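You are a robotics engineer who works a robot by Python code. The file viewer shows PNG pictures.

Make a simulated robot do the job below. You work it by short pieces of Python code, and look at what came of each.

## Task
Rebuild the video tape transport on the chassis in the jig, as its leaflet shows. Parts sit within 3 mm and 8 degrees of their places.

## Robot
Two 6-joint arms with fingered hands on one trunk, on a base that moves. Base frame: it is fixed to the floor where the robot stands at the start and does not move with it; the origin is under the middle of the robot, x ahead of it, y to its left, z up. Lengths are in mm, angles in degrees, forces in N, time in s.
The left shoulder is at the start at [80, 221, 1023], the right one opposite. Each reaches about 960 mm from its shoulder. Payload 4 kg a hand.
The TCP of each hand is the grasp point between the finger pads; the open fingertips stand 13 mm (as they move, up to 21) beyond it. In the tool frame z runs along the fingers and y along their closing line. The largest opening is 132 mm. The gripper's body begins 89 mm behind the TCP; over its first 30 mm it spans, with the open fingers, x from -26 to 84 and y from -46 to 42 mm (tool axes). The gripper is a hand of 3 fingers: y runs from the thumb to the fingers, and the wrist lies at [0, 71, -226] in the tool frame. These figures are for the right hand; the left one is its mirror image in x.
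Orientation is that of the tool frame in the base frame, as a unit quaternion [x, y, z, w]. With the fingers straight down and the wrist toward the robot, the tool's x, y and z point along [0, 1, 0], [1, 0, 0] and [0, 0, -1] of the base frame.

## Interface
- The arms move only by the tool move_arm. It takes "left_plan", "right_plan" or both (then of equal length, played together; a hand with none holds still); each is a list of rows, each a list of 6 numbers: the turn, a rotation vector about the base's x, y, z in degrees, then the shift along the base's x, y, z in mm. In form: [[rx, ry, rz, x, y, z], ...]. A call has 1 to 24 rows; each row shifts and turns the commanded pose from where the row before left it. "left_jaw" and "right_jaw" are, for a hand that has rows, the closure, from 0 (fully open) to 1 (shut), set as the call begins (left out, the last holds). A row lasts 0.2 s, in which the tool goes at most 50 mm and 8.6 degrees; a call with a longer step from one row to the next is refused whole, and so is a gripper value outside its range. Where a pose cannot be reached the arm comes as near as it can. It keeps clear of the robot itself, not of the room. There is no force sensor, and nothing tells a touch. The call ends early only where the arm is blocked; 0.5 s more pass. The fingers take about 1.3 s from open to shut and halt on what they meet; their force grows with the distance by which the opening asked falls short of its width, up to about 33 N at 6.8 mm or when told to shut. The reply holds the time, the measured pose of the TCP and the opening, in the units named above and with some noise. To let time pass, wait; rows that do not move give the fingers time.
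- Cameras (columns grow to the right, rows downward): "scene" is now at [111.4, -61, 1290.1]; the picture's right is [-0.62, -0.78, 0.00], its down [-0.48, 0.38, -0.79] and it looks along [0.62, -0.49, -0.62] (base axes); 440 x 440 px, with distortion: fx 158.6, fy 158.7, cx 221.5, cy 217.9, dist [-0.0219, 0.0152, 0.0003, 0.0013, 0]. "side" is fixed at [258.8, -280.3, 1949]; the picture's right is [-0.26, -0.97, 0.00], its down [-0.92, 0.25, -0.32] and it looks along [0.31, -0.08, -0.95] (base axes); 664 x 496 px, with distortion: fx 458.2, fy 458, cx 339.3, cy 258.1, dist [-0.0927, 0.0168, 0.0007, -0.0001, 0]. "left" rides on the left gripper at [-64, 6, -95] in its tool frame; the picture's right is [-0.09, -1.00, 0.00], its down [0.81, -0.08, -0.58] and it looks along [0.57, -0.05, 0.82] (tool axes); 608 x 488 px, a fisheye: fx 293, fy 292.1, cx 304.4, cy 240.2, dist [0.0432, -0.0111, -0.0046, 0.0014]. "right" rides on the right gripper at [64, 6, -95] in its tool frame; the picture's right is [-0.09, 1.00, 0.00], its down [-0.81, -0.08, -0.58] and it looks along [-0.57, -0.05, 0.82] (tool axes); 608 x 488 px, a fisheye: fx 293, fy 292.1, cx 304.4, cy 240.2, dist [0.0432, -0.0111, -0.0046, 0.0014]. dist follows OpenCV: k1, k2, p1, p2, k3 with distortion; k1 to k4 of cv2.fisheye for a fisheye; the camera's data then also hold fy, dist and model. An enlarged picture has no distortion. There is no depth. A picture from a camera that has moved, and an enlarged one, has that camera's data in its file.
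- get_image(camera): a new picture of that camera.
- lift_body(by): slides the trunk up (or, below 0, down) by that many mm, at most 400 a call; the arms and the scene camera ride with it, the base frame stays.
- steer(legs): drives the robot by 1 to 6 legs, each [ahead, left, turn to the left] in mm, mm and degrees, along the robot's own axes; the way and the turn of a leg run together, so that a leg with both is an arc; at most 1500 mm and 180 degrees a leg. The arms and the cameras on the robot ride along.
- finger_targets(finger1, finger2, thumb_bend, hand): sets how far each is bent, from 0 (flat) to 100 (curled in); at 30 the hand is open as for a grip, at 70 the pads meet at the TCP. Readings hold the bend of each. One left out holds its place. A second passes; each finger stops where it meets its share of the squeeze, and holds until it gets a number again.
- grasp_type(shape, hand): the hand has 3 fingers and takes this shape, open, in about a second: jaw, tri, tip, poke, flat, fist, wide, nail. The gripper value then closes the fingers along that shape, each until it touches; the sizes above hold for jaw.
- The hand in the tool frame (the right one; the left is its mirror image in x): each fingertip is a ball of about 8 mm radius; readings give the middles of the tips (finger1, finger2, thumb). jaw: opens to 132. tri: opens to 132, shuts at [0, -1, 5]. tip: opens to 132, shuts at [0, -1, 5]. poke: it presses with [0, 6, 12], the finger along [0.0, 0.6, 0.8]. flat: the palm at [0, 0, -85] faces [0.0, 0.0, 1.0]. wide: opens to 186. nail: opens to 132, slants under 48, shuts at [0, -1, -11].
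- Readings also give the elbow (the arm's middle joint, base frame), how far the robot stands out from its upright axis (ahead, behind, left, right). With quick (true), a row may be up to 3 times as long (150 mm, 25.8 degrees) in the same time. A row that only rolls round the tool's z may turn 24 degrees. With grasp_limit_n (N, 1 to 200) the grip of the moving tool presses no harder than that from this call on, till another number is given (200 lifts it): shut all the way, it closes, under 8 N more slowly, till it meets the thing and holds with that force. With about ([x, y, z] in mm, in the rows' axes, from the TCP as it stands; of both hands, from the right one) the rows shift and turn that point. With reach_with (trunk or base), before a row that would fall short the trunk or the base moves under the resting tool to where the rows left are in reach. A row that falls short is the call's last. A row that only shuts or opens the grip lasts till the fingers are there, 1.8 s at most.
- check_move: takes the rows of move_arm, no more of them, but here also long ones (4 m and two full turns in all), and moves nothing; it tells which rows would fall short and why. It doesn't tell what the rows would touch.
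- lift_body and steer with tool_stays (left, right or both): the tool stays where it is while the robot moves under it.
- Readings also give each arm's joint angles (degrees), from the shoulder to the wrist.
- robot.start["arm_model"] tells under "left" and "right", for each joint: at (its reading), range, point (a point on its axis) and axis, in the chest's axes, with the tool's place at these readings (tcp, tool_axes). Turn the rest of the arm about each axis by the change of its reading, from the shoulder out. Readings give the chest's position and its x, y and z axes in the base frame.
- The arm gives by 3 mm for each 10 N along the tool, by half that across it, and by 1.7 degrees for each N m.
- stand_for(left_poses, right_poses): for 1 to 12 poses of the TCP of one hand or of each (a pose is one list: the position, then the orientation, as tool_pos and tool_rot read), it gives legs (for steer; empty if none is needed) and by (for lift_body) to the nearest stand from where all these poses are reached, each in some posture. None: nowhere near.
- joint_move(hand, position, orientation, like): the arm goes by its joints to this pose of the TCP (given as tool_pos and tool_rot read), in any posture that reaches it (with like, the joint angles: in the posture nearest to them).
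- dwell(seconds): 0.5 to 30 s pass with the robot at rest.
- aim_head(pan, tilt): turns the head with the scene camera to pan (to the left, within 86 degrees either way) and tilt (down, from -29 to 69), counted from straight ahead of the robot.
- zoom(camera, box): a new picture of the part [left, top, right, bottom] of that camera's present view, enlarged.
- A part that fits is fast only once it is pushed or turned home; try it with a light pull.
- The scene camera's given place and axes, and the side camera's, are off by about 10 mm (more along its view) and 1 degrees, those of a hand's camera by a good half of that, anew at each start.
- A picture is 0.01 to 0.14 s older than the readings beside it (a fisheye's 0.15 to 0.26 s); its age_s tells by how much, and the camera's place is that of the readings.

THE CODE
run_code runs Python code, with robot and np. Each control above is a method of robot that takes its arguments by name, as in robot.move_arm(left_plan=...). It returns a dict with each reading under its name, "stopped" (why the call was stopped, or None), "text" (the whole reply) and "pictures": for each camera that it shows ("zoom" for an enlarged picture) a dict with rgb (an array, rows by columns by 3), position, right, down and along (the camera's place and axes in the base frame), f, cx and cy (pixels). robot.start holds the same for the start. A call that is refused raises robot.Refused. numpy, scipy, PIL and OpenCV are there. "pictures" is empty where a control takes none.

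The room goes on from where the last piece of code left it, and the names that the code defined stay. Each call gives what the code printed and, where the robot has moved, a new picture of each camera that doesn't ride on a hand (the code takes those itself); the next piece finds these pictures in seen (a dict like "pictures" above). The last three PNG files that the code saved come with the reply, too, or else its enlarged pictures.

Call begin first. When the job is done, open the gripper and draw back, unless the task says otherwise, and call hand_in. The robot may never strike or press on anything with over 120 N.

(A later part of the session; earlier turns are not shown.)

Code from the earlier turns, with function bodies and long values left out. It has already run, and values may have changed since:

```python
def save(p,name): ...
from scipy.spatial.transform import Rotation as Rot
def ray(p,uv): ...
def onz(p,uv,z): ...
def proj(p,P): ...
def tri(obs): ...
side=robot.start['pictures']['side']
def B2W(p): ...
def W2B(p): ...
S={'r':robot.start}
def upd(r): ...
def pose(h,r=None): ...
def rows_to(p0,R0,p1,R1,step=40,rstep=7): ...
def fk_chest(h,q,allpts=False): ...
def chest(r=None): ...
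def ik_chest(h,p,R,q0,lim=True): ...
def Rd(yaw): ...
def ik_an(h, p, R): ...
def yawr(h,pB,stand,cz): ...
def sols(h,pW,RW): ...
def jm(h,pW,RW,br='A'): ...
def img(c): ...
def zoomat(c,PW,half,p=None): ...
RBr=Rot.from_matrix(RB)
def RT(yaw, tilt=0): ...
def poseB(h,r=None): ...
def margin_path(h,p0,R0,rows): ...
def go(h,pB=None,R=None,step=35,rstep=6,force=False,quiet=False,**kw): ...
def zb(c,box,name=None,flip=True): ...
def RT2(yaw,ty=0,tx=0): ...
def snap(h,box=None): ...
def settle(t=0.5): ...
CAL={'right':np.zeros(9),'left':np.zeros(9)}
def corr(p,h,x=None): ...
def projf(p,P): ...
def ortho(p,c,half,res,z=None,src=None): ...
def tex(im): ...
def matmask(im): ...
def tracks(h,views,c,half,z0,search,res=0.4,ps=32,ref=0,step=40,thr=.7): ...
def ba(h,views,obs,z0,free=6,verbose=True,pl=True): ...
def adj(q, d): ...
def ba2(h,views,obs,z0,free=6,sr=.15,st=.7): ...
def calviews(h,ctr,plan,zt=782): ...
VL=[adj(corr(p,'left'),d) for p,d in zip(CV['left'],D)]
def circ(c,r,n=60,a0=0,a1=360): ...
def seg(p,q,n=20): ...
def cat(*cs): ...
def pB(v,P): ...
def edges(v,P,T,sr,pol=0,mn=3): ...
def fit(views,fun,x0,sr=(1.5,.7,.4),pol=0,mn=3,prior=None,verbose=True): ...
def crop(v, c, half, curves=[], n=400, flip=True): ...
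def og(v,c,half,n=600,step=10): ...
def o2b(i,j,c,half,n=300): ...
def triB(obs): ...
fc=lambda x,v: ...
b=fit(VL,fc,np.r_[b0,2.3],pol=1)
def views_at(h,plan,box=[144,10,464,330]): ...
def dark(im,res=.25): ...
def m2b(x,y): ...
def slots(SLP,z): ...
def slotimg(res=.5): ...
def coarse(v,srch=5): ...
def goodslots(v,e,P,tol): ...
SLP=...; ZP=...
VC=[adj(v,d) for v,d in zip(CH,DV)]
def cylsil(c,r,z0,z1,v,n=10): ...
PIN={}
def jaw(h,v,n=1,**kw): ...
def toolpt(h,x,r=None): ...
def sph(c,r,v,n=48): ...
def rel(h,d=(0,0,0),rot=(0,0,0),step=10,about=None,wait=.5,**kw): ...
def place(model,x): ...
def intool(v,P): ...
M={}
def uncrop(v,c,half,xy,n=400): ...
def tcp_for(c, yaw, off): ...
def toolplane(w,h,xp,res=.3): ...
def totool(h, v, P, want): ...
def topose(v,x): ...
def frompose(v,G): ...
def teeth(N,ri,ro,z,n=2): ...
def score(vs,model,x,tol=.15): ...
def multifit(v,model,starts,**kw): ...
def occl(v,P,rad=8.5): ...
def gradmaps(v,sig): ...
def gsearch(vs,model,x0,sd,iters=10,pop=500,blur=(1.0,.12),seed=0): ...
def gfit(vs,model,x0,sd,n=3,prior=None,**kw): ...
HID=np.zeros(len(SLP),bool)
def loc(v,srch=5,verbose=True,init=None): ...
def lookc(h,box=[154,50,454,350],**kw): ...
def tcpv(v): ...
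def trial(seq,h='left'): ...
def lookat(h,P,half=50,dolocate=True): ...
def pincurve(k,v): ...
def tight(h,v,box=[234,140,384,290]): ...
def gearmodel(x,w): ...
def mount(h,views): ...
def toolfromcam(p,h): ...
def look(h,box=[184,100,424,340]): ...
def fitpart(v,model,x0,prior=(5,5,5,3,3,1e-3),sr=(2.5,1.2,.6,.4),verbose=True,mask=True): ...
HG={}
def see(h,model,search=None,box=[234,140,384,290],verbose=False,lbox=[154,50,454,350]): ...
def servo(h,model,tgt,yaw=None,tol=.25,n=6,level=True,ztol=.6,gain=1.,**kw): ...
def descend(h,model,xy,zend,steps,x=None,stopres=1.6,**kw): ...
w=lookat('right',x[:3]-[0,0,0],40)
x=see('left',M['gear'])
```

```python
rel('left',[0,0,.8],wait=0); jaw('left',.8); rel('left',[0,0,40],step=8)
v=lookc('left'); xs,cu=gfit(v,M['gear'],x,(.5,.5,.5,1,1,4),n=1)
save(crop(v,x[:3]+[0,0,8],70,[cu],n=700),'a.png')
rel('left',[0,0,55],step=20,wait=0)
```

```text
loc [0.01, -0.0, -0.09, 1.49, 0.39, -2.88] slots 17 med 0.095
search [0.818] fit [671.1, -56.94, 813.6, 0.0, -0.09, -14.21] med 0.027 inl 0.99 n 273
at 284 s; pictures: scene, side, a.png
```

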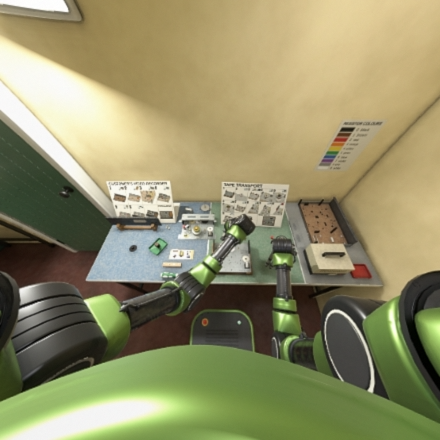

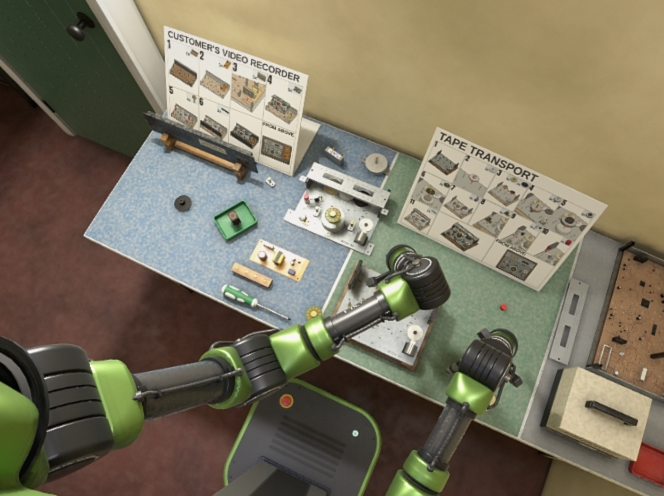

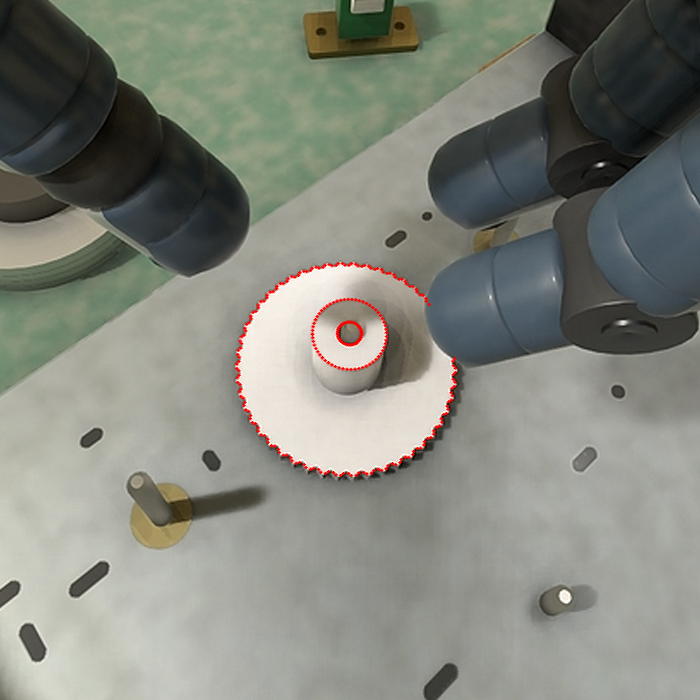

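```python
go('left',[640,150,930],-130); go('left',[660,570,900],-110)
yp=W2B(onz(side,(486,400),789)); print(yp)
jaw('right',.8)
YV=[]
for pb,yaw in [((yp[0]+10,yp[1]+10,900),130),((yp[0]-15,yp[1],870),105),((yp[0]+25,yp[1]-10,870),120)]:
    go('right',pb,yaw); settle(); YV.append(look('right',[184,40,424,280]))
o=np.median([ortho(w,(b[0],b[1],803.8),12,.04).astype(np.float32) for w in VL],0)
save(np.hstack([np.clip(o*2,0,255).astype(np.uint8),crop(YV[1],yp+[0,0,5],40,[yp],n=600)]),'a.png')
```

```text
left at [639.5 150.6 930. ] yaw -130.2 tilt 0.3 w 28.7 mg 23
left at [661.5 570.9 899.8] yaw -110.2 tilt 0.3 w 28.7 mg 30
[ 546.88 -370.51  789.  ]
right at [ 554.6 -359.5  900.6] yaw 129.8 tilt 0.3 w 26.5 mg 21
right at [ 534.  -371.7  870.3] yaw 105.3 tilt 0.4 w 26.5 mg 34
right at [ 572.5 -378.6  870.1] yaw 119.8 tilt 0.1 w 26.5 mg 39
at 299 s; pictures: scene, side, a.png
```

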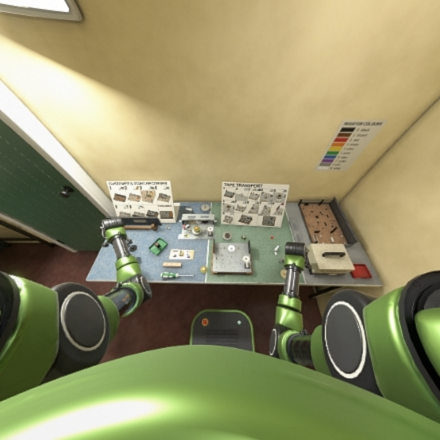

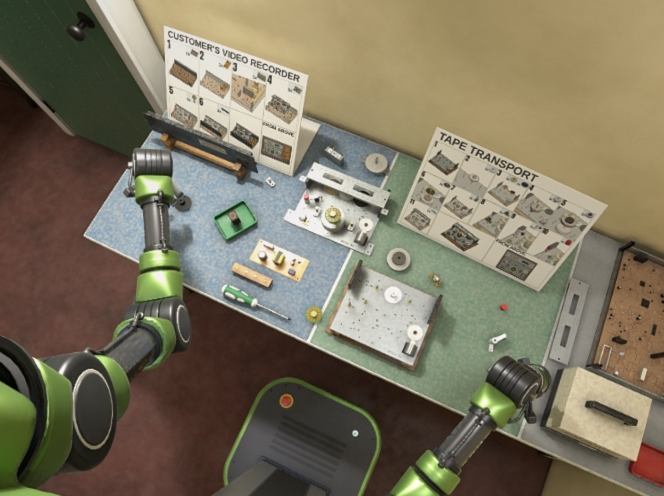

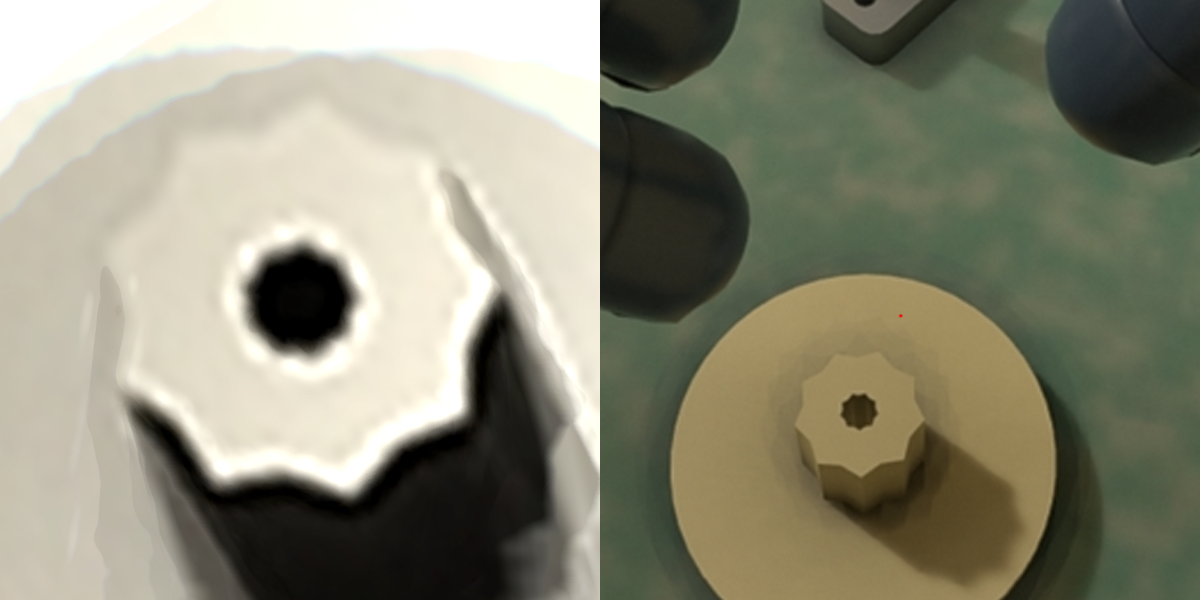

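```python
M['reel']=cat(circ([0,0,22.1],2.15,30),teeth(9,7.0,8.1,22.1,4),circ([0,0,7.45],25.03,140))
c0=W2B(onz(YV[1],uncrop(YV[1],yp+[0,0,5],40,(259,411),600),804.3)); print(c0)
for w in YV: x,cu=gfit(w,M['reel'],np.r_[c0[:2],782.2,0,0,0],(1.5,1.5,1.,.2,.2,20),n=2)
def approach(h,model,x,yaw,off,hs=(28,7,0),search=(1.5,1.5,1.,.2,.2,1.5),R=None):
    # bring the hand so that the part's origin lies at tool offset off; last steps by sight
    R=RT(yaw) if R is None else R
    go(h,x[:3]-W2B(R.apply(off))+[0,0,hs[0]],R); settle()
    for k,dz in enumerate(list(hs[1:])+[None]):
        v=look(h); x,cu=gfit(v,model,x,search,n=1); t=intool(v,x[:3]); print('   in tool',t.round(2))
        if dz is None: break
        rel(h,totool(h,v,x[:3],off)+[0,0,dz],step=6)
    S['last']=(v,v,x,cu); HG[h]=topose(v,x); return x
x=approach('right',M['reel'],x,125,[0,2.5,22.8])
save(crop(S['last'][0],x[:3]+[0,0,12],40,[S['last'][3]],n=600),'a.png')
```

```text
[ 527.44 -368.85  804.3 ]
search [0.926, 0.926] fit [529.07, -368.99, 777.6, 0.14, 0.04, -7.85] med 0.033 inl 0.99 n 248
search [0.924, 0.924] fit [528.54, -368.56, 779.2, -0.06, -0.11, -8.7] med 0.039 inl 0.98 n 248
search [0.911, 0.911] fit [527.94, -368.2, 777.92, 0.01, -0.09, -8.27] med 0.032 inl 1.00 n 248
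right at [ 530.2 -369.   829.3] yaw 124.9 tilt 0.3 w 26.5 mg 36
search [0.821] fit [528.7, -368.51, 779.04, 0.03, -0.06, -8.16] med 0.030 inl 0.99 n 187
   in tool [-0.67  2.42 52.1 ]
search [0.808] fit [528.86, -368.59, 778.24, -0.03, -0.13, -8.25] med 0.039 inl 1.00 n 176
   in tool [-1.33  2.33 29.14]
search [0.83] fit [528.47, -368.21, 778.9, -0.06, -0.1, -8.29] med 0.044 inl 1.00 n 185
   in tool [ 0.25  2.6  25.45]
at 304 s; pictures: scene, side, a.png
```

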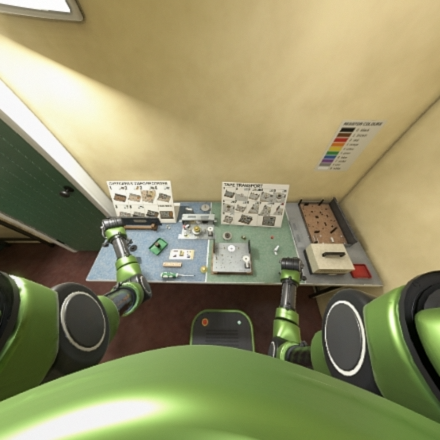

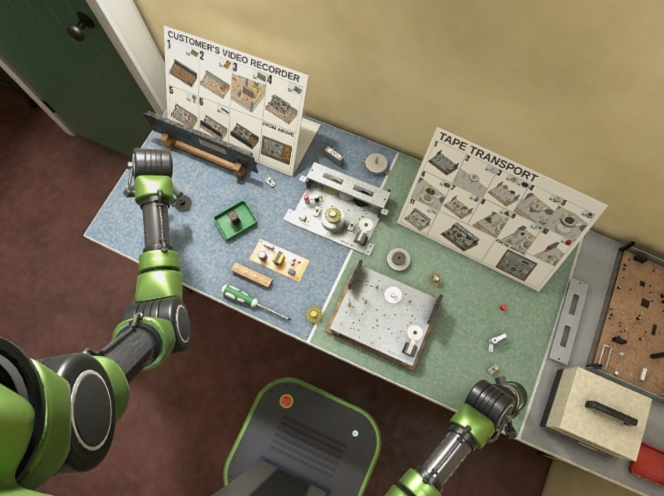

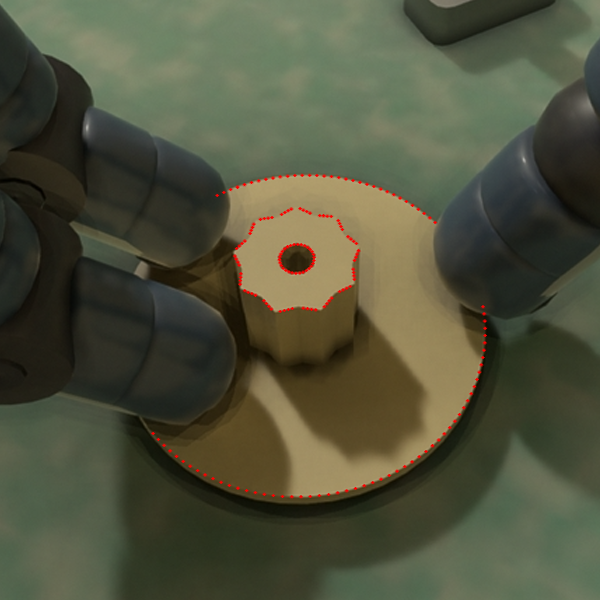

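```python
CAL['right'][3:6]+=np.array([0,1.74,-2.46])
rel('right',[0,0,3.4],step=2)
v=look('right'); x,cu=gfit(v,M['reel'],x+[0,0,3,0,0,0],(1.5,1.5,1.,.2,.2,1.5),n=1); print(intool(v,x[:3])); HG['right']=topose(v,x)
def held(h,model,sd=(1.5,1.5,1.5,3,3,5),box=[224,130,394,300],n=2):
    v=look(h,box); x,cu=gfit(v,model,frompose(v,HG[h]),sd,n=n); HG[h]=topose(v,x); S['last']=(v,v,x,cu)
    print('   in tool',HG[h][0].round(2),'w',S['r'][h+'_gripper_width'],S['r'][h+'_fingertips']); return x
def show(half=35,dz=10,n=600): 
    return crop(S['last'][1],S['last'][2][:3]+[0,0,dz],half,[S['last'][3]],n=n)
jaw('right',1,grasp_limit_n=6); settle(); jaw('right',1,grasp_limit_n=10); settle()
x=held('right',M['reel']); a=show()
rel('right',[0,0,25],step=6); x=held('right',M['reel'])
save(np.hstack([a,show()]),'a.png')
```

```text
search [0.847] fit [527.91, -368.22, 780.6, -0.13, -0.17, -8.09] med 0.041 inl 1.00 n 187
[ 0.96  3.22 23.34]
search [0.71, 0.69] fit [531.0, -371.59, 781.38, -0.69, -1.23, -7.54] med 0.033 inl 0.99 n 132
   in tool [ 0.19 -1.13 22.02] w 8.5 [[11.8, 11.0, 5.2], [-11.5, 2.8, 3.5], [0.7, -13.0, 2.8]]
search [0.791, 0.791] fit [529.37, -372.4, 806.03, -1.44, -1.46, -8.52] med 0.030 inl 1.00 n 144
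   in tool [-0.03 -0.91 22.15] w 7.9 [[12.5, 10.3, 5.3], [-12.1, 3.5, 3.6], [0.7, -13.0, 2.8]]
at 310 s; pictures: scene, side, a.png
```

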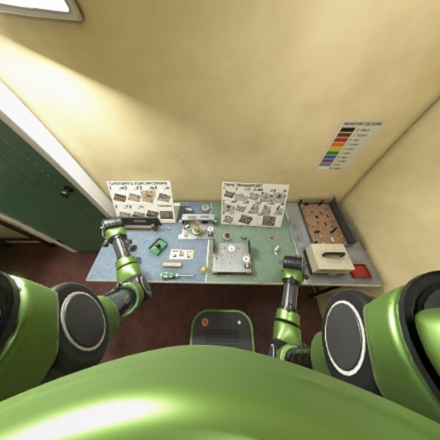

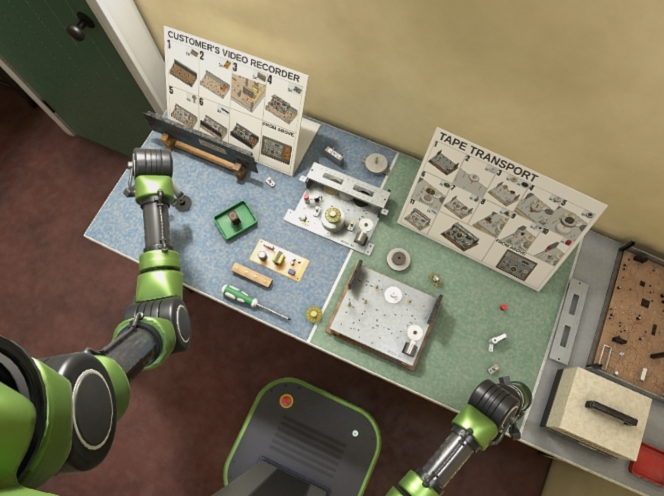

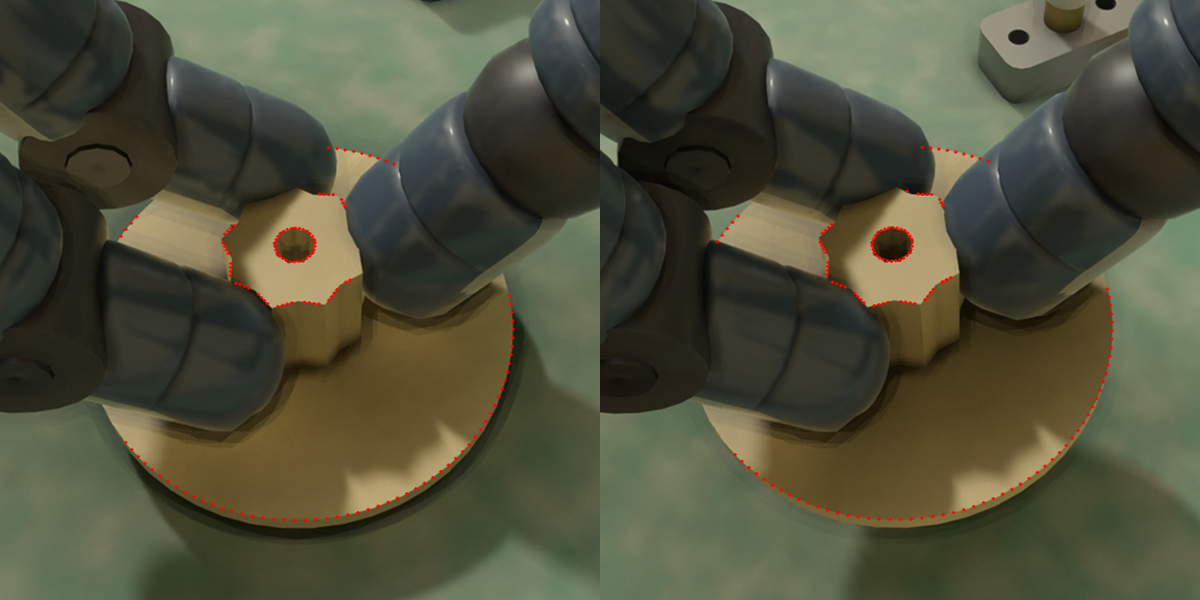

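```python
def flipuv(x,y): return (607-x,607-y)
# wall pin tips and wall top corners, picked in the survey pictures
pl,e=triB([(VC[2],flipuv(260,717-608)),(VC[3],flipuv(756-608,680-608)),(VC[8],flipuv(100,873-608)),(VC[9],flipuv(685-608,1028-608))]); print(pl,e)
pr,e=triB([(VC[1],flipuv(1149-608,235)),(VC[8],flipuv(421,658-608)),(VC[9],flipuv(1092-608,748-608)),(VC[3],flipuv(1061-608,951-608))]); print(pr,e)
def rect(c,ha,hl,z,n=14):
    q=[(c[0]-ha,c[1]-hl,z),(c[0]+ha,c[1]-hl,z),(c[0]+ha,c[1]+hl,z),(c[0]-ha,c[1]+hl,z)]
    return cat(*[seg(q[i],q[(i+1)%4],n if i%2==0 else 5) for i in range(4)])
ims=[]
for p,ks in((pl,(2,8,9)),(pr,(0,3,8))):
    xw=fit([VC[k] for k in ks],lambda x,v:rect(x[:2],x[2],x[3],x[4]),[p[0],p[1],35,3,p[2]-7],sr=(2.5,1.5,.8,.5))
    ims.append(np.hstack([crop(VC[k],p-[0,0,10],45,[rect(xw[:2],*xw[2:]),p],n=400) for k in ks]))
save(np.vstack(ims),'a.png')
```

```text
[677.79  50.97 860.16] [0.3, 0.45, 0.43, 0.22]
[ 676.73 -166.49  861.63] [0.12, 0.41, 0.93, 0.48]
fit [676.06, 51.73, 35.58, 3.38, 856.59] med 0.074 inl 0.81 n 111
fit [675.28, -166.13, 35.43, 3.94, 856.38] med 0.087 inl 0.83 n 105
at 310 s; pictures: a.png
```

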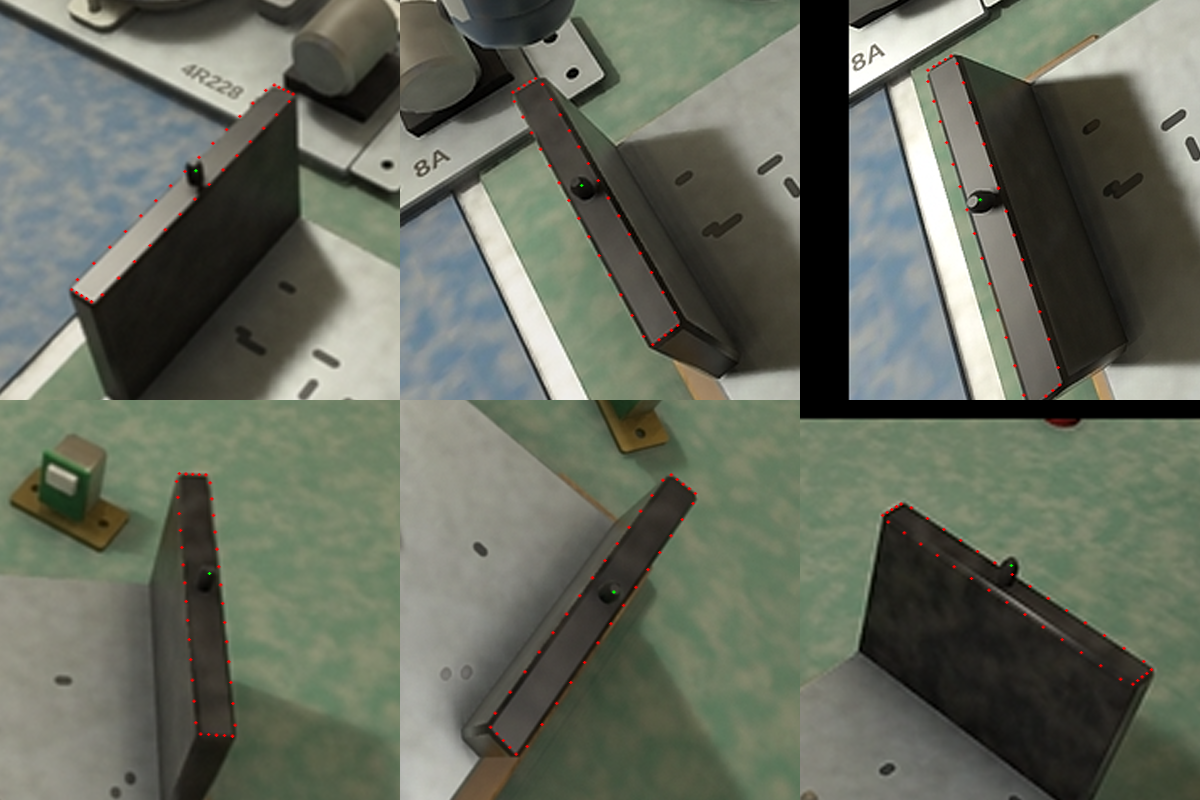

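```python
OBS={'wallL':('b',(640,711),(47,55),863),'wallR':('b',(640,711),(-170,-162),863),'motor':('b',(545,578),(-164,-131),845),'worm':('c',(605,-146),21,826),'capstan':('c',PIN['capstan'][:2],2,842),'capbase':('c',PIN['capstan'][:2],5,818),'post':('c',PIN['post'][:2],2.5,858.5),'reelLpin':('c',PIN['reelL'][:2],2,839),'reelRpin':('c',PIN['reelR'][:2],2,839),'idlerhub':('c',PIN['idler'][:2],7,834.5),'plate':('b',(527,711),(-169,55),813)}
def handpts(tips):
    P=[];Rr=[]
    for i,t in enumerate(tips):
        sg=-1 if i==2 else 1; t=np.array(t,float); e=np.clip((abs(t[1])-19)/56,-.35,1)
        j1=t+[0,sg*(14-16*e),-18-4*e]; j2=np.array([t[0],sg*(47+10*e),-43]); j3=np.array([t[0],sg*25,-88])
        for a,b,r0,r1 in((t,j1,9,10),(j1,j2,10,12),(j2,j3,12,12)):
            for s in np.linspace(0,1,7): P.append(a+(b-a)*s);Rr.append(r0+(r1-r0)*s)
    return np.array(P),np.array(Rr)
def clear(pb,R,tips,skip=(),n=3):
    P,Rr=handpts(tips); P=W2B(R.apply(P))+pb; out=[]
    for k,o in OBS.items():
        if k in skip: continue
        if o[0]=='b': dh=np.hypot(np.maximum(0,np.maximum(o[1][0]-P[:,0],P[:,0]-o[1][1])),np.maximum(0,np.maximum(o[2][0]-P[:,1],P[:,1]-o[2][1])))
        else: dh=np.maximum(0,np.linalg.norm(P[:,:2]-o[1],axis=1)-o[2])
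        out.append((round(float((np.hypot(dh,np.maximum(0,P[:,2]-o[3]))-Rr).min()),1),k))
    return sorted(out)[:n]
def aimpose(h,c,yaw=None,pyaw=None):
    # tool pose that holds the part level with its origin at c
    G=HG[h]
    if pyaw is not None: R=RBr*Rot.from_euler('z',pyaw,degrees=True)*G[1].inv()
    else:
        R=RT(yaw); zax=W2B((R*G[1]).apply([0,0,1.])); R=Rot.from_rotvec(B2W(np.cross(zax,[0,0,1.])))*R
    return np.array(c,float)-W2B(R.apply(G[0])),R
def reach(h,pb,R):
    q=np.array(S['r'][h+'_joint angles']); s=sols(h,B2W(pb),R)
    if not s: return None
    o=[o for o in s if (o[0][5]<0)==(q[5]<0)][0]; return round(o[1]),o[0].round(0)
for yaw in(125,135,145,155):
    pb,R=aimpose('right',np.r_[PIN['reelL'][:2],ZP],yaw); print(yaw,clear(pb,R,[[12,21,5],[-12,21,5],[0,-22,4]],('reelLpin','plate')),reach('right',pb,R))
go('right',poseB('right')[0]*[1,1,0]+[0,0,925])
pb,R=aimpose('right',np.r_[PIN['reelL'][:2],ZP+25+12],145)
go('right',[pb[0],pb[1],925],R); go('right',pb,R,step=15); settle()
x=see('right',M['reel'],search=(1,1,1,2,2,4),verbose=True)
x=servo('right',M['reel'],np.r_[PIN['reelL'][:2],ZP+25.5+2.5])
save(np.hstack([show(),crop(S['last'][0],x[:3],70,[slots(SLP,ZP)],n=600)]),'a.png')
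```

```text
125 [(7.4, 'wallL'), (8.7, 'capstan'), (11.7, 'idlerhub')] (31, array([-32.,  17.,   0.,  67., -39., -84., -89.]))
135 [(4.5, 'capstan'), (10.3, 'wallL'), (13.3, 'capbase')] (37, array([-32.,  15.,   0.,  70., -38., -78., -97.]))
145 [(2.2, 'capstan'), (13.7, 'capbase'), (14.4, 'wallL')] (42, array([ -32.,   13.,    0.,   72.,  -37.,  -73., -106.]))
155 [(3.1, 'capstan'), (15.2, 'capbase'), (19.5, 'wallL')] (48, array([ -31.,   11.,    0.,   75.,  -34.,  -67., -115.]))
right at [ 531.6 -369.2  924.7] yaw 125.0 tilt 0.1 w 7.9 mg 29
right at [668.6 -10.8 925.8] yaw 145.0 tilt 2.2 w 7.9 mg 29
right at [674.  -12.4 871.2] yaw 145.0 tilt 1.9 w 7.9 mg 31
loc [-0.0, -0.01, 0.06, 0.77, 0.21, -1.93] slots 7 med 0.053
search [0.782, 0.781] fit [673.71, -14.15, 848.89, -0.7, -0.0, 10.9] med 0.025 inl 1.00 n 130
part [673.71, -14.15, 848.89, -0.7, -0.0, 10.9] slip [0.03, -0.25, 0.04] 0.9 deg inl 0.80 slots 7 w 7.8
part [673.71, -14.15, 848.89, -0.7, -0.0, 10.91] slip [0.0, 0.0, -0.0] 0.0 deg inl 0.81 slots 7 w 7.8
part [669.55, -12.6, 839.29, 1.39, 1.1, 11.47] slip [-0.19, 0.11, 0.36] 1.7 deg inl 0.80 slots 7 w 7.4
part [671.8, -12.0, 841.5, 0.03, -0.27, 11.49] slip [-0.02, 0.0, 0.0] 0.1 deg inl 0.80 slots 7 w 7.4
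part [671.67, -13.02, 840.71, -0.08, -0.37, 11.5] slip [0.0, 0.0, -0.0] 0.0 deg inl 0.82 slots 7 w 7.4
part [671.6, -12.07, 840.88, -0.04, -0.29, 11.53] slip [-0.0, -0.0, -0.0] 0.0 deg inl 0.80 slots 7 w 7.4
part [670.86, -12.39, 840.66, 0.04, -0.36, 11.5] slip [-0.0, 0.0, 0.0] 0.0 deg inl 0.82 slots 7 w 7.4
part [671.98, -12.43, 841.34, -0.06, -0.25, 11.53] slip [0.0, 0.0, 0.0] 0.0 deg inl 0.80 slots 7 w 7.4
at 323 s; pictures: scene, side, a.png
```

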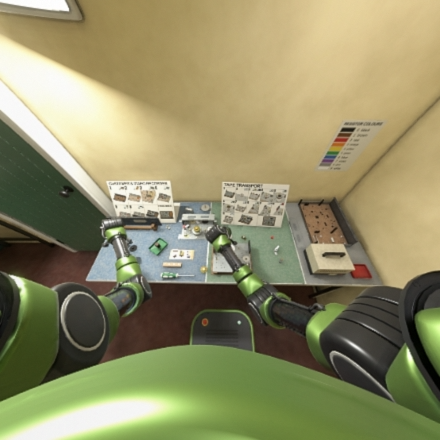

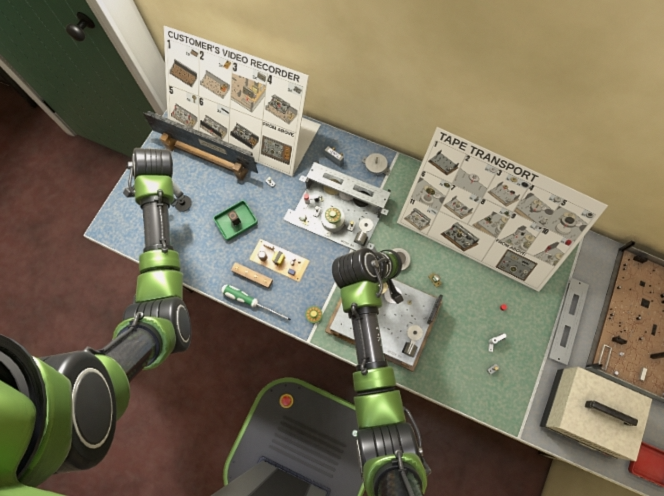

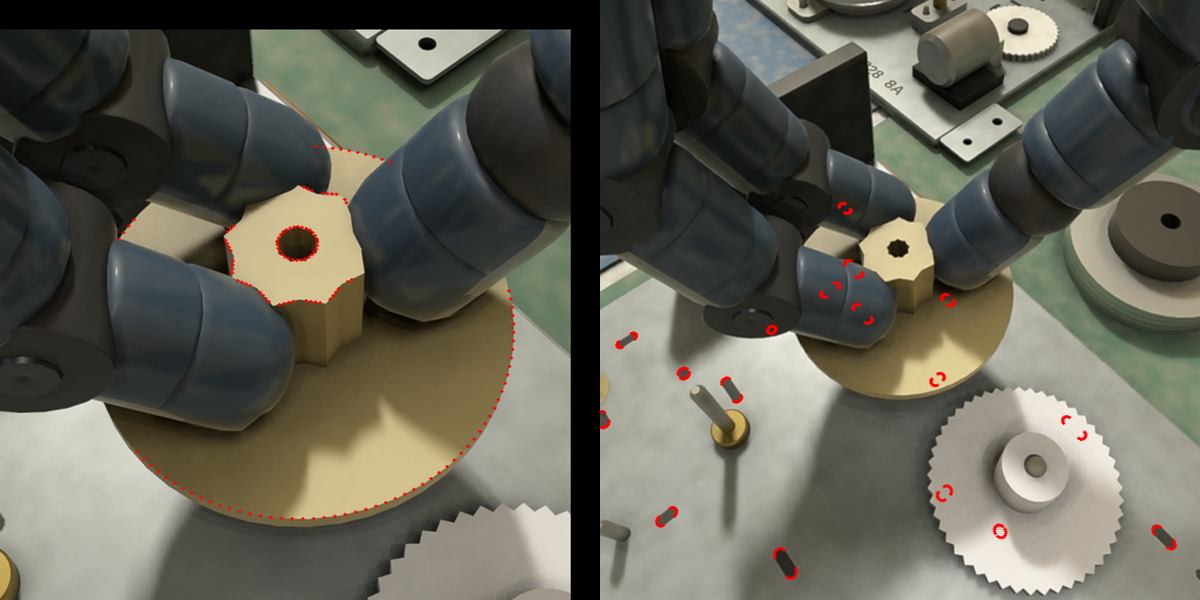

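```python
LB=[129,0,479,350]
def see(h,model,search=None,box=[224,130,394,300],verbose=False,lbox=None):
    v=lookc(h,lbox or LB,verbose=verbose); vt=tight(h,v,box); x0=frompose(vt,HG[h])
    if search is not None: x,cu=gfit(vt,model,x0,search,n=2)
    else:
        x,cu=fitpart(vt,model,x0,prior=(1,1,1,1.5,1.5,2),sr=(.7,.5,.35,.3),verbose=False)
        sc=score(vt,model,x)/len(cu[0])
        if sc<.85*S.get('inl',0):
            x2,cu2=gfit(vt,model,x0,(1,1,1,2,2,2),n=2)
            if score(vt,model,x2)>score(vt,model,x): x,cu=x2,cu2
    Gn=topose(vt,x); dG=Gn[0]-HG[h][0]; dR=np.degrees((Gn[1]*HG[h][1].inv()).magnitude()); HG[h]=Gn
    sc=score(vt,model,x)/len(cu[0]); S['inl']=sc
    print('part',x.round(2).tolist(),'slip',dG.round(2).tolist(),'%.1f deg'%dR,'inl %.2f slots %.0f w %.1f'%(sc,v['n'],S['r'][h+'_gripper_width']))
    S['last']=(v,vt,x,cu); return x
for k in('idler',): HID|=np.linalg.norm(SLP[:,:2]-PIN[k][:2],axis=1)<25
rel('right',[0,0,3]); rel('right',rot=[0,0,-13],about=W2B(pose('right')[1].apply(HG['right'][0])))
x=servo('right',M['reel'],np.r_[PIN['reelL'][:2],ZP+25.5+3],gain=.55,tol=.3,ztol=1.)
save(show(),'a.png')
```

```text
part [671.44, -12.63, 846.32, -1.2, -0.69, -1.22] slip [0.11, -0.03, -0.11] 1.2 deg inl 0.80 slots 16 w 7.4
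part [672.08, -12.26, 840.68, 0.05, -0.27, -1.21] slip [-0.01, -0.04, -0.0] 0.2 deg inl 0.84 slots 16 w 7.4
part [671.0, -12.38, 840.89, 0.03, -0.23, -1.2] slip [0.0, 0.0, -0.0] 0.0 deg inl 0.84 slots 16 w 7.4
part [671.05, -12.38, 840.93, 0.02, -0.24, -1.18] slip [-0.0, -0.0, -0.0] 0.0 deg inl 0.83 slots 16 w 7.4
part [671.04, -12.38, 840.93, 0.03, -0.24, -1.19] slip [0.0, 0.0, -0.0] 0.0 deg inl 0.84 slots 16 w 7.4
part [672.05, -12.44, 841.17, -0.01, -0.23, -1.18] slip [-0.0, -0.0, 0.0] 0.0 deg inl 0.82 slots 15 w 7.4
part [670.93, -11.85, 841.98, 0.11, -0.24, -1.22] slip [0.01, 0.0, -0.01] 0.0 deg inl 0.83 slots 16 w 7.4
at 332 s; pictures: scene, side, a.png
```

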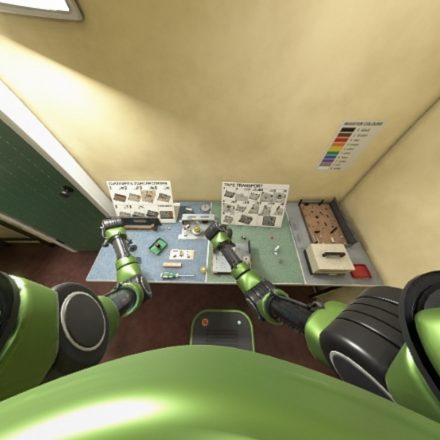

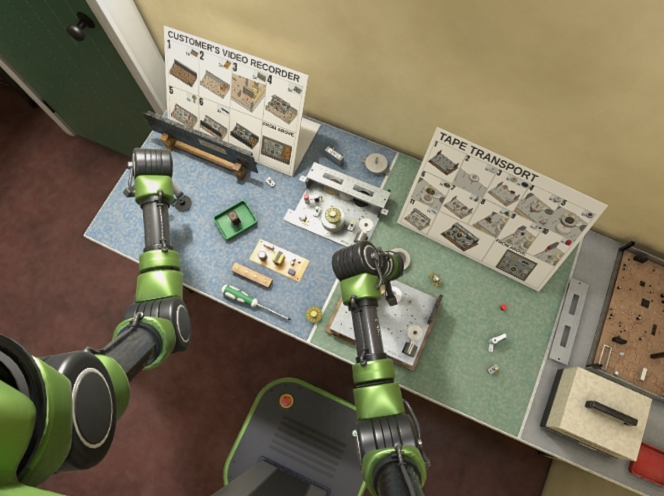

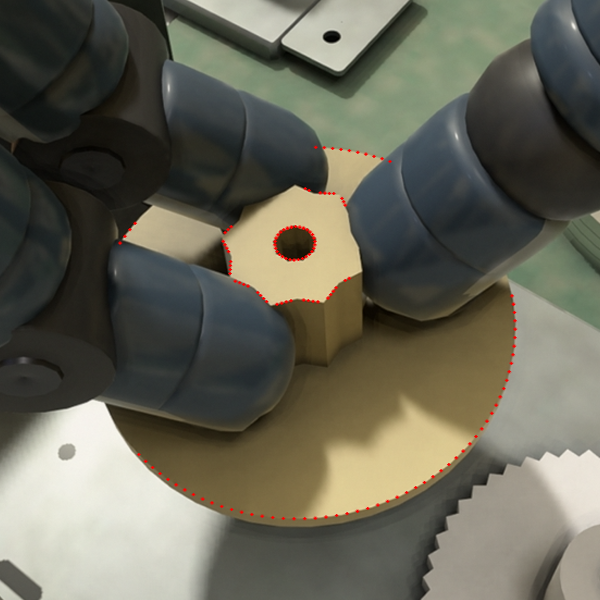

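```python
x=descend('right',M['reel'],PIN['reelL'][:2],ZP-1.2,[3,2.5,2.5,5,5,5,3,2,2],x)
save(show(),'a.png')
```

```text
part [671.93, -12.0, 838.79, -0.0, -0.26, -1.25] slip [-0.01, -0.0, 0.01] 0.1 deg inl 0.82 slots 15 w 7.4
   lag -0.19  off [0.57 0.21]
part [671.2, -12.28, 836.57, 0.02, -0.33, -1.27] slip [-0.01, -0.0, 0.01] 0.0 deg inl 0.82 slots 16 w 7.4
   lag 0.09  off [-0.16 -0.07]
part [671.15, -11.93, 833.72, -0.2, -0.21, -1.32] slip [0.08, -0.03, 0.02] 0.3 deg inl 0.87 slots 15 w 7.4
   lag -0.26  off [-0.21  0.29]
part [671.61, -12.16, 828.2, -0.28, -0.03, -1.3] slip [-0.02, 0.05, 0.01] 0.1 deg inl 0.85 slots 13 w 7.3
   lag -0.79  off [0.25 0.06]
part [671.48, -12.47, 824.28, -0.17, -0.14, -1.29] slip [-0.01, -0.01, -0.0] 0.0 deg inl 0.87 slots 13 w 7.3
   lag 0.30  off [ 0.13 -0.25]
part [671.28, -12.51, 819.55, -0.5, 1.17, -1.73] slip [0.47, 0.02, 0.33] 1.4 deg inl 0.87 slots 13 w 5.7
   lag 0.57  off [-0.08 -0.29]
part [671.54, -12.17, 816.42, 0.76, 0.26, -2.37] slip [-0.52, 0.08, -0.17] 1.6 deg inl 0.89 slots 12 w 6.6
   lag 0.44  off [0.19 0.05]
part [671.4, -12.09, 814.25, 1.36, 0.31, -2.22] slip [-0.12, 0.14, -0.1] 0.6 deg inl 0.81 slots 10 w 6.5
   lag 0.27  off [0.04 0.13]
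part [671.33, -12.3, 813.43, 0.18, 0.1, -2.65] slip [0.12, 0.13, -0.59] 1.2 deg inl 0.76 slots 9 w 7.9
   lag 1.45  off [-0.03 -0.08]
at 345 s; pictures: scene, side, a.png
```

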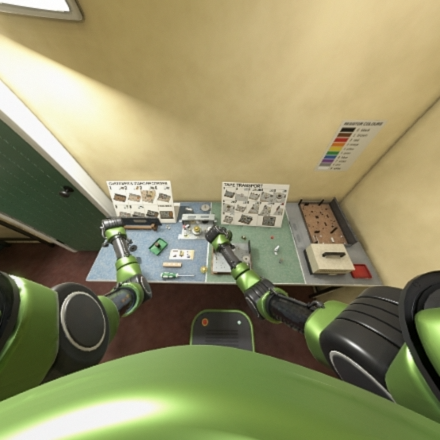

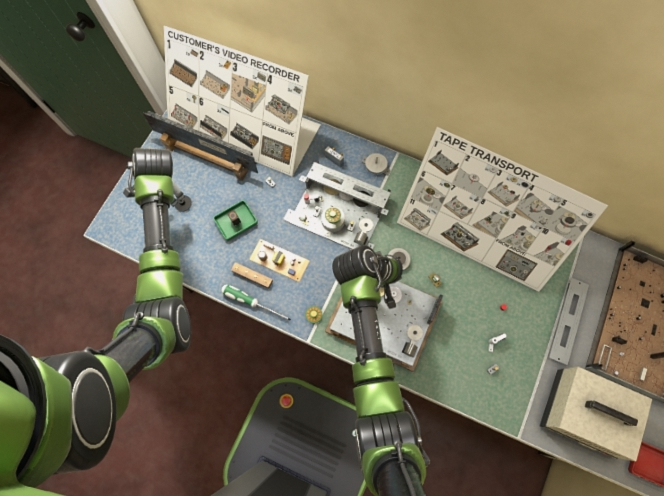

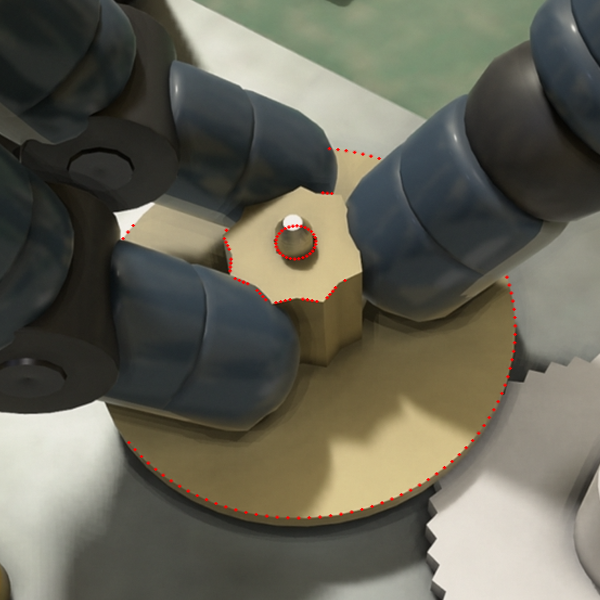

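```python
def release(h,up=1.5,j=.82,rise=45):
    rel(h,[0,0,up],wait=0); jaw(h,j); rel(h,[0,0,rise],step=8)
release('right',2.2)
v=lookc('right',LB); xs,cu=gfit(v,M['reel'],x,(.5,.5,.5,1,1,4),n=1); a=crop(v,x[:3]+[0,0,8],70,[cu],n=600)
HID|=np.linalg.norm(SLP[:,:2]-PIN['reelL'][:2],axis=1)<29
go('right',poseB('right')[0]*[1,1,0]+[0,0,925]); go('right',[600,-290,925],145); jaw('right',0); go('right',[600,-290,900],150)
jaw('left',.8); go('left',[670,583,860],-105); settle(); v=look('left')
x,cu=gfit(v,M['reel'],np.r_[b[:2],781.7,0,0,0],(1.5,1.5,1.,.2,.2,20),n=2)
save(np.hstack([a,crop(v,x[:3]+[0,0,8],70,[cu],n=600)]),'a.png')
```

```text
loc [0.05, 0.03, -0.01, 0.18, -0.77, -2.36] slots 18 med 0.058
search [0.72] fit [670.84, -12.76, 813.65, -0.02, -0.18, -19.72] med 0.057 inl 0.95 n 217
right at [672.4 -12.7 926. ] yaw 132.0 tilt 1.8 w 24.8 mg 23
right at [ 599.6 -286.6  925.7] yaw 144.8 tilt 0.2 w 24.8 mg 23
right at [ 602.6 -290.7  900.3] yaw 150.2 tilt 0.2 w 130.6 mg 18
left at [667.9 583.6 860.5] yaw -104.9 tilt 0.3 w 28.7 mg 38
search [0.811, 0.81] fit [678.01, 582.79, 781.99, -0.04, -0.14, -4.86] med 0.039 inl 0.97 n 232
at 357 s; pictures: scene, side, a.png
```

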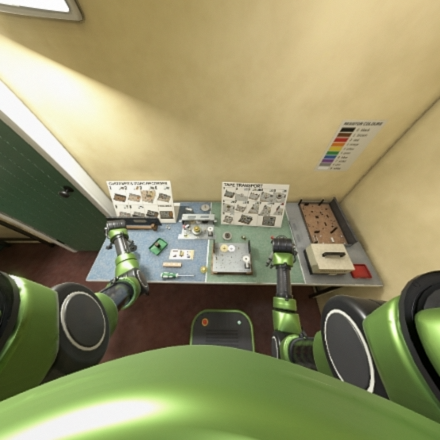

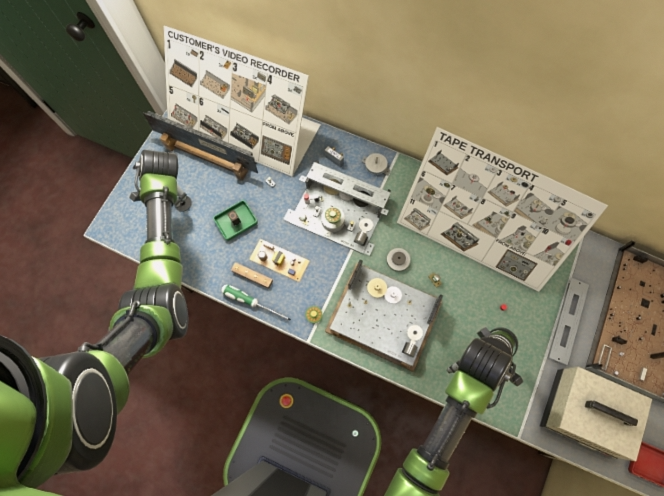

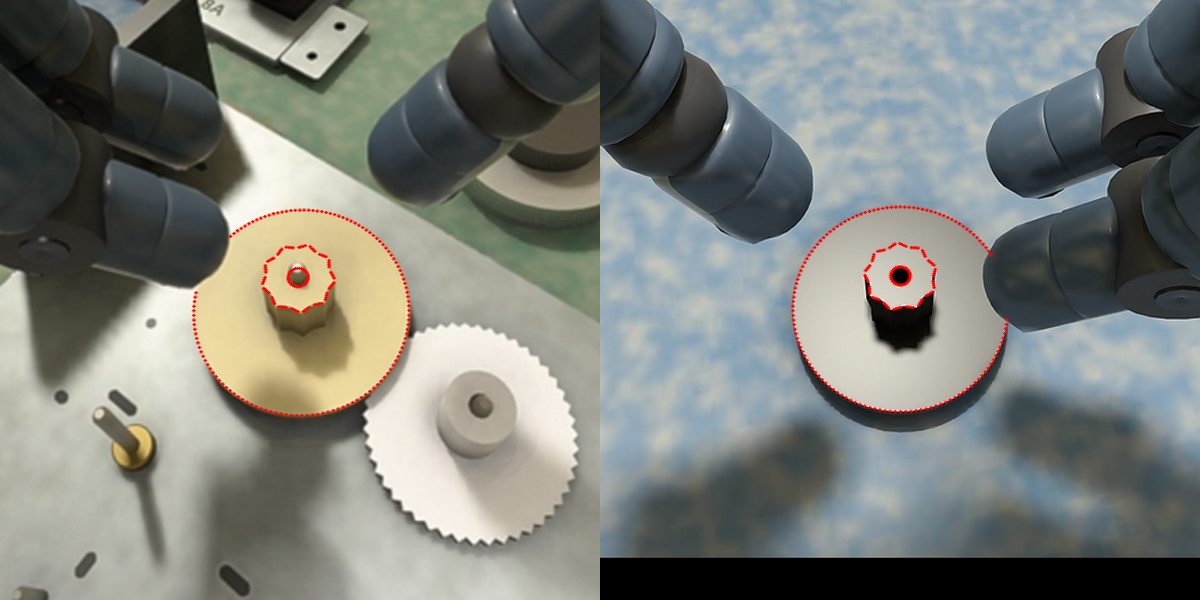

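```python
x=approach('left',M['reel'],x,-105,[0,2.5,23.0])
jaw('left',1,grasp_limit_n=6); settle(); jaw('left',1,grasp_limit_n=10); settle()
x=held('left',M['reel']); a=show()
rel('left',[0,0,25],step=6); x=held('left',M['reel'])
save(np.hstack([a,show()]),'a.png')
OBS['yhub']=('c',PIN['reelL'][:2],8,839)
for yaw in(-125,-135,-145,-155):
    pb,R=aimpose('left',np.r_[PIN['reelR'][:2],ZP],yaw); print(yaw,clear(pb,R,[[12,21,5],[-12,21,5],[0,-22,4]],('reelRpin','plate')),reach('left',pb,R),reach('left',pb+[0,0,90],R))
```

```text
left at [678.6 585.2 831. ] yaw -104.9 tilt 0.6 w 28.7 mg 48
search [0.803] fit [677.09, 582.44, 781.13, 0.12, -0.12, -5.28] med 0.038 inl 0.98 n 222
   in tool [-0.79  2.75 49.29]
search [0.755] fit [676.99, 582.96, 782.31, 0.12, -0.11, -5.44] med 0.032 inl 0.99 n 173
   in tool [-0.31  2.77 30.14]
search [0.79] fit [677.5, 582.39, 782.52, 0.07, -0.15, -5.52] med 0.034 inl 1.00 n 169
   in tool [-0.48  2.76 23.3 ]
search [0.75, 0.749] fit [678.2, 583.13, 783.4, 1.62, -0.86, -10.88] med 0.033 inl 1.00 n 147
   in tool [ 0.03  1.84 22.31] w 5.5 [[-12.1, 11.2, 4.7], [12.2, 9.6, 5.0], [-0.1, -10.1, 4.2]]
search [0.775, 0.775] fit [677.42, 582.93, 809.16, 1.12, -0.89, -10.92] med 0.029 inl 1.00 n 145
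   in tool [ 0.09  1.89 22.25] w 5.5 [[-12.1, 11.2, 4.7], [12.2, 9.6, 5.0], [-0.1, -10.1, 4.2]]
-125 [(9.5, 'wallR'), (10.7, 'idlerhub'), (23.3, 'worm')] (33, array([-43.,  33.,   0.,  41., -39., -82., -74.])) (18, array([-43.,  29.,   0.,  64., -39., -97., -86.]))
-135 [(12.2, 'wallR'), (15.8, 'idlerhub'), (24.0, 'worm')] (37, array([-43.,  30.,   0.,  46., -40., -78., -83.])) (23, array([-43.,  27.,   0.,  67., -39., -92., -94.]))
-145 [(16.0, 'wallR'), (20.9, 'idlerhub'), (25.9, 'worm')] (42, array([-43.,  28.,   0.,  50., -40., -73., -92.])) (29, array([ -43.,   25.,    0.,   70.,  -38.,  -86., -103.]))
-155 [(20.8, 'wallR'), (24.5, 'worm'), (25.3, 'idlerhub')] (47, array([ -42.,   25.,    0.,   54.,  -39.,  -68., -102.])) (34, array([ -42.,   23.,    0.,   73.,  -36.,  -81., -112.]))
at 367 s; pictures: scene, side, a.png
```

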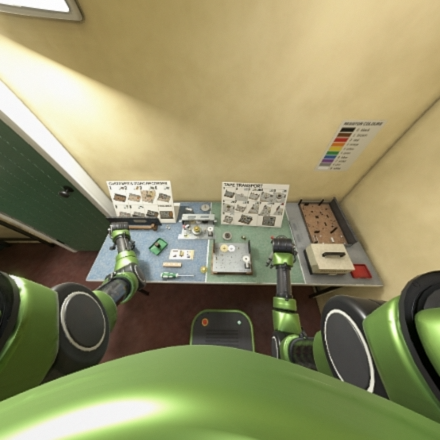

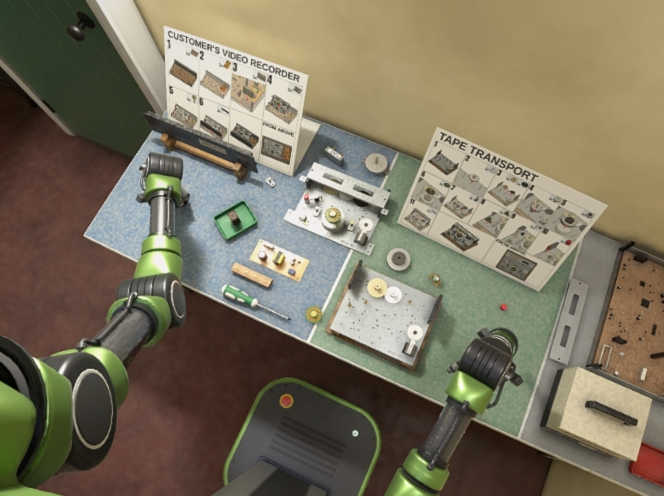

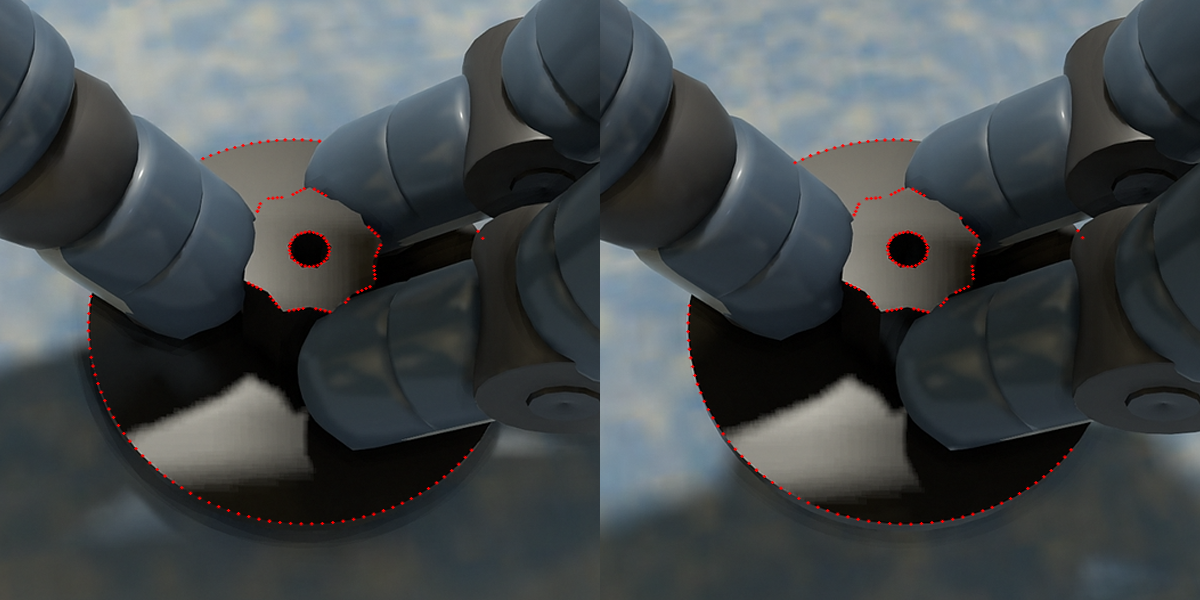

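```python
go('right',[585,-345,905],145)
go('left',poseB('left')[0]*[1,1,0]+[0,0,925]); go('left',[650,150,925],-130)
pb,R=aimpose('left',np.r_[PIN['reelR'][:2],ZP+25+14],-142)
go('left',[pb[0],pb[1],925],R); go('left',pb,R,step=15); settle()
S['inl']=0
x=see('left',M['reel'],search=(1,1,1,2,2,4),verbose=True)
x=servo('left',M['reel'],np.r_[PIN['reelR'][:2],ZP+25.5+8],n=1)
x=servo('left',M['reel'],np.r_[PIN['reelR'][:2],ZP+25.5+3],gain=.55,tol=.35,ztol=1.,n=4)
w=lookat('right',x[:3],45); w.pop('tips')
save(np.hstack([show(),crop(w,x[:3],32,[place(M['reel'],x),pincurve('reelR',w)],n=600)]),'a.png')
```

```text
right at [ 584.5 -344.6  903.3] yaw 145.1 tilt 0.4 w 130.6 mg 13
left at [676.7 583.3 923.4] yaw -104.9 tilt 0.5 w 5.6 mg 37
left at [651.6 151.8 928.1] yaw -130.1 tilt 0.2 w 5.6 mg 29
left at [ 673.7 -102.6  923.6] yaw -141.7 tilt 1.6 w 5.2 mg 25
left at [672.8 -99.2 872.8] yaw -142.3 tilt 2.0 w 5.1 mg 29
loc [0.0, -0.0, 0.04, 1.62, 0.29, -2.46] slots 15 med 0.065
search [0.81, 0.809] fit [671.64, -101.61, 848.43, -0.13, 0.52, -49.23] med 0.034 inl 1.00 n 153
part [671.64, -101.61, 848.43, -0.13, 0.52, -49.23] slip [0.14, -0.16, 0.16] 1.1 deg inl 0.90 slots 15 w 5.1
part [671.66, -101.61, 848.41, -0.13, 0.46, -49.48] slip [0.01, -0.01, 0.02] 0.3 deg inl 0.91 slots 15 w 5.1
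part [670.65, -103.02, 846.22, -0.19, 0.4, -49.47] slip [0.0, -0.0, 0.01] 0.0 deg inl 0.89 slots 14 w 5.1
part [670.64, -103.01, 846.22, -0.19, 0.41, -49.47] slip [-0.0, 0.0, -0.01] 0.0 deg inl 0.89 slots 14 w 5.1
part [671.12, -102.11, 840.98, -0.04, 0.36, -49.52] slip [0.0, -0.01, 0.04] 0.1 deg inl 0.88 slots 12 w 5.1
part [671.05, -102.97, 841.32, -0.08, 0.25, -49.47] slip [0.0, -0.01, 0.0] 0.0 deg inl 0.88 slots 13 w 5.1
loc [-0.0, 0.0, 0.0, -1.16, -0.46, -0.68] slots 1 med 0.110
at 381 s; pictures: scene, side, a.png
```

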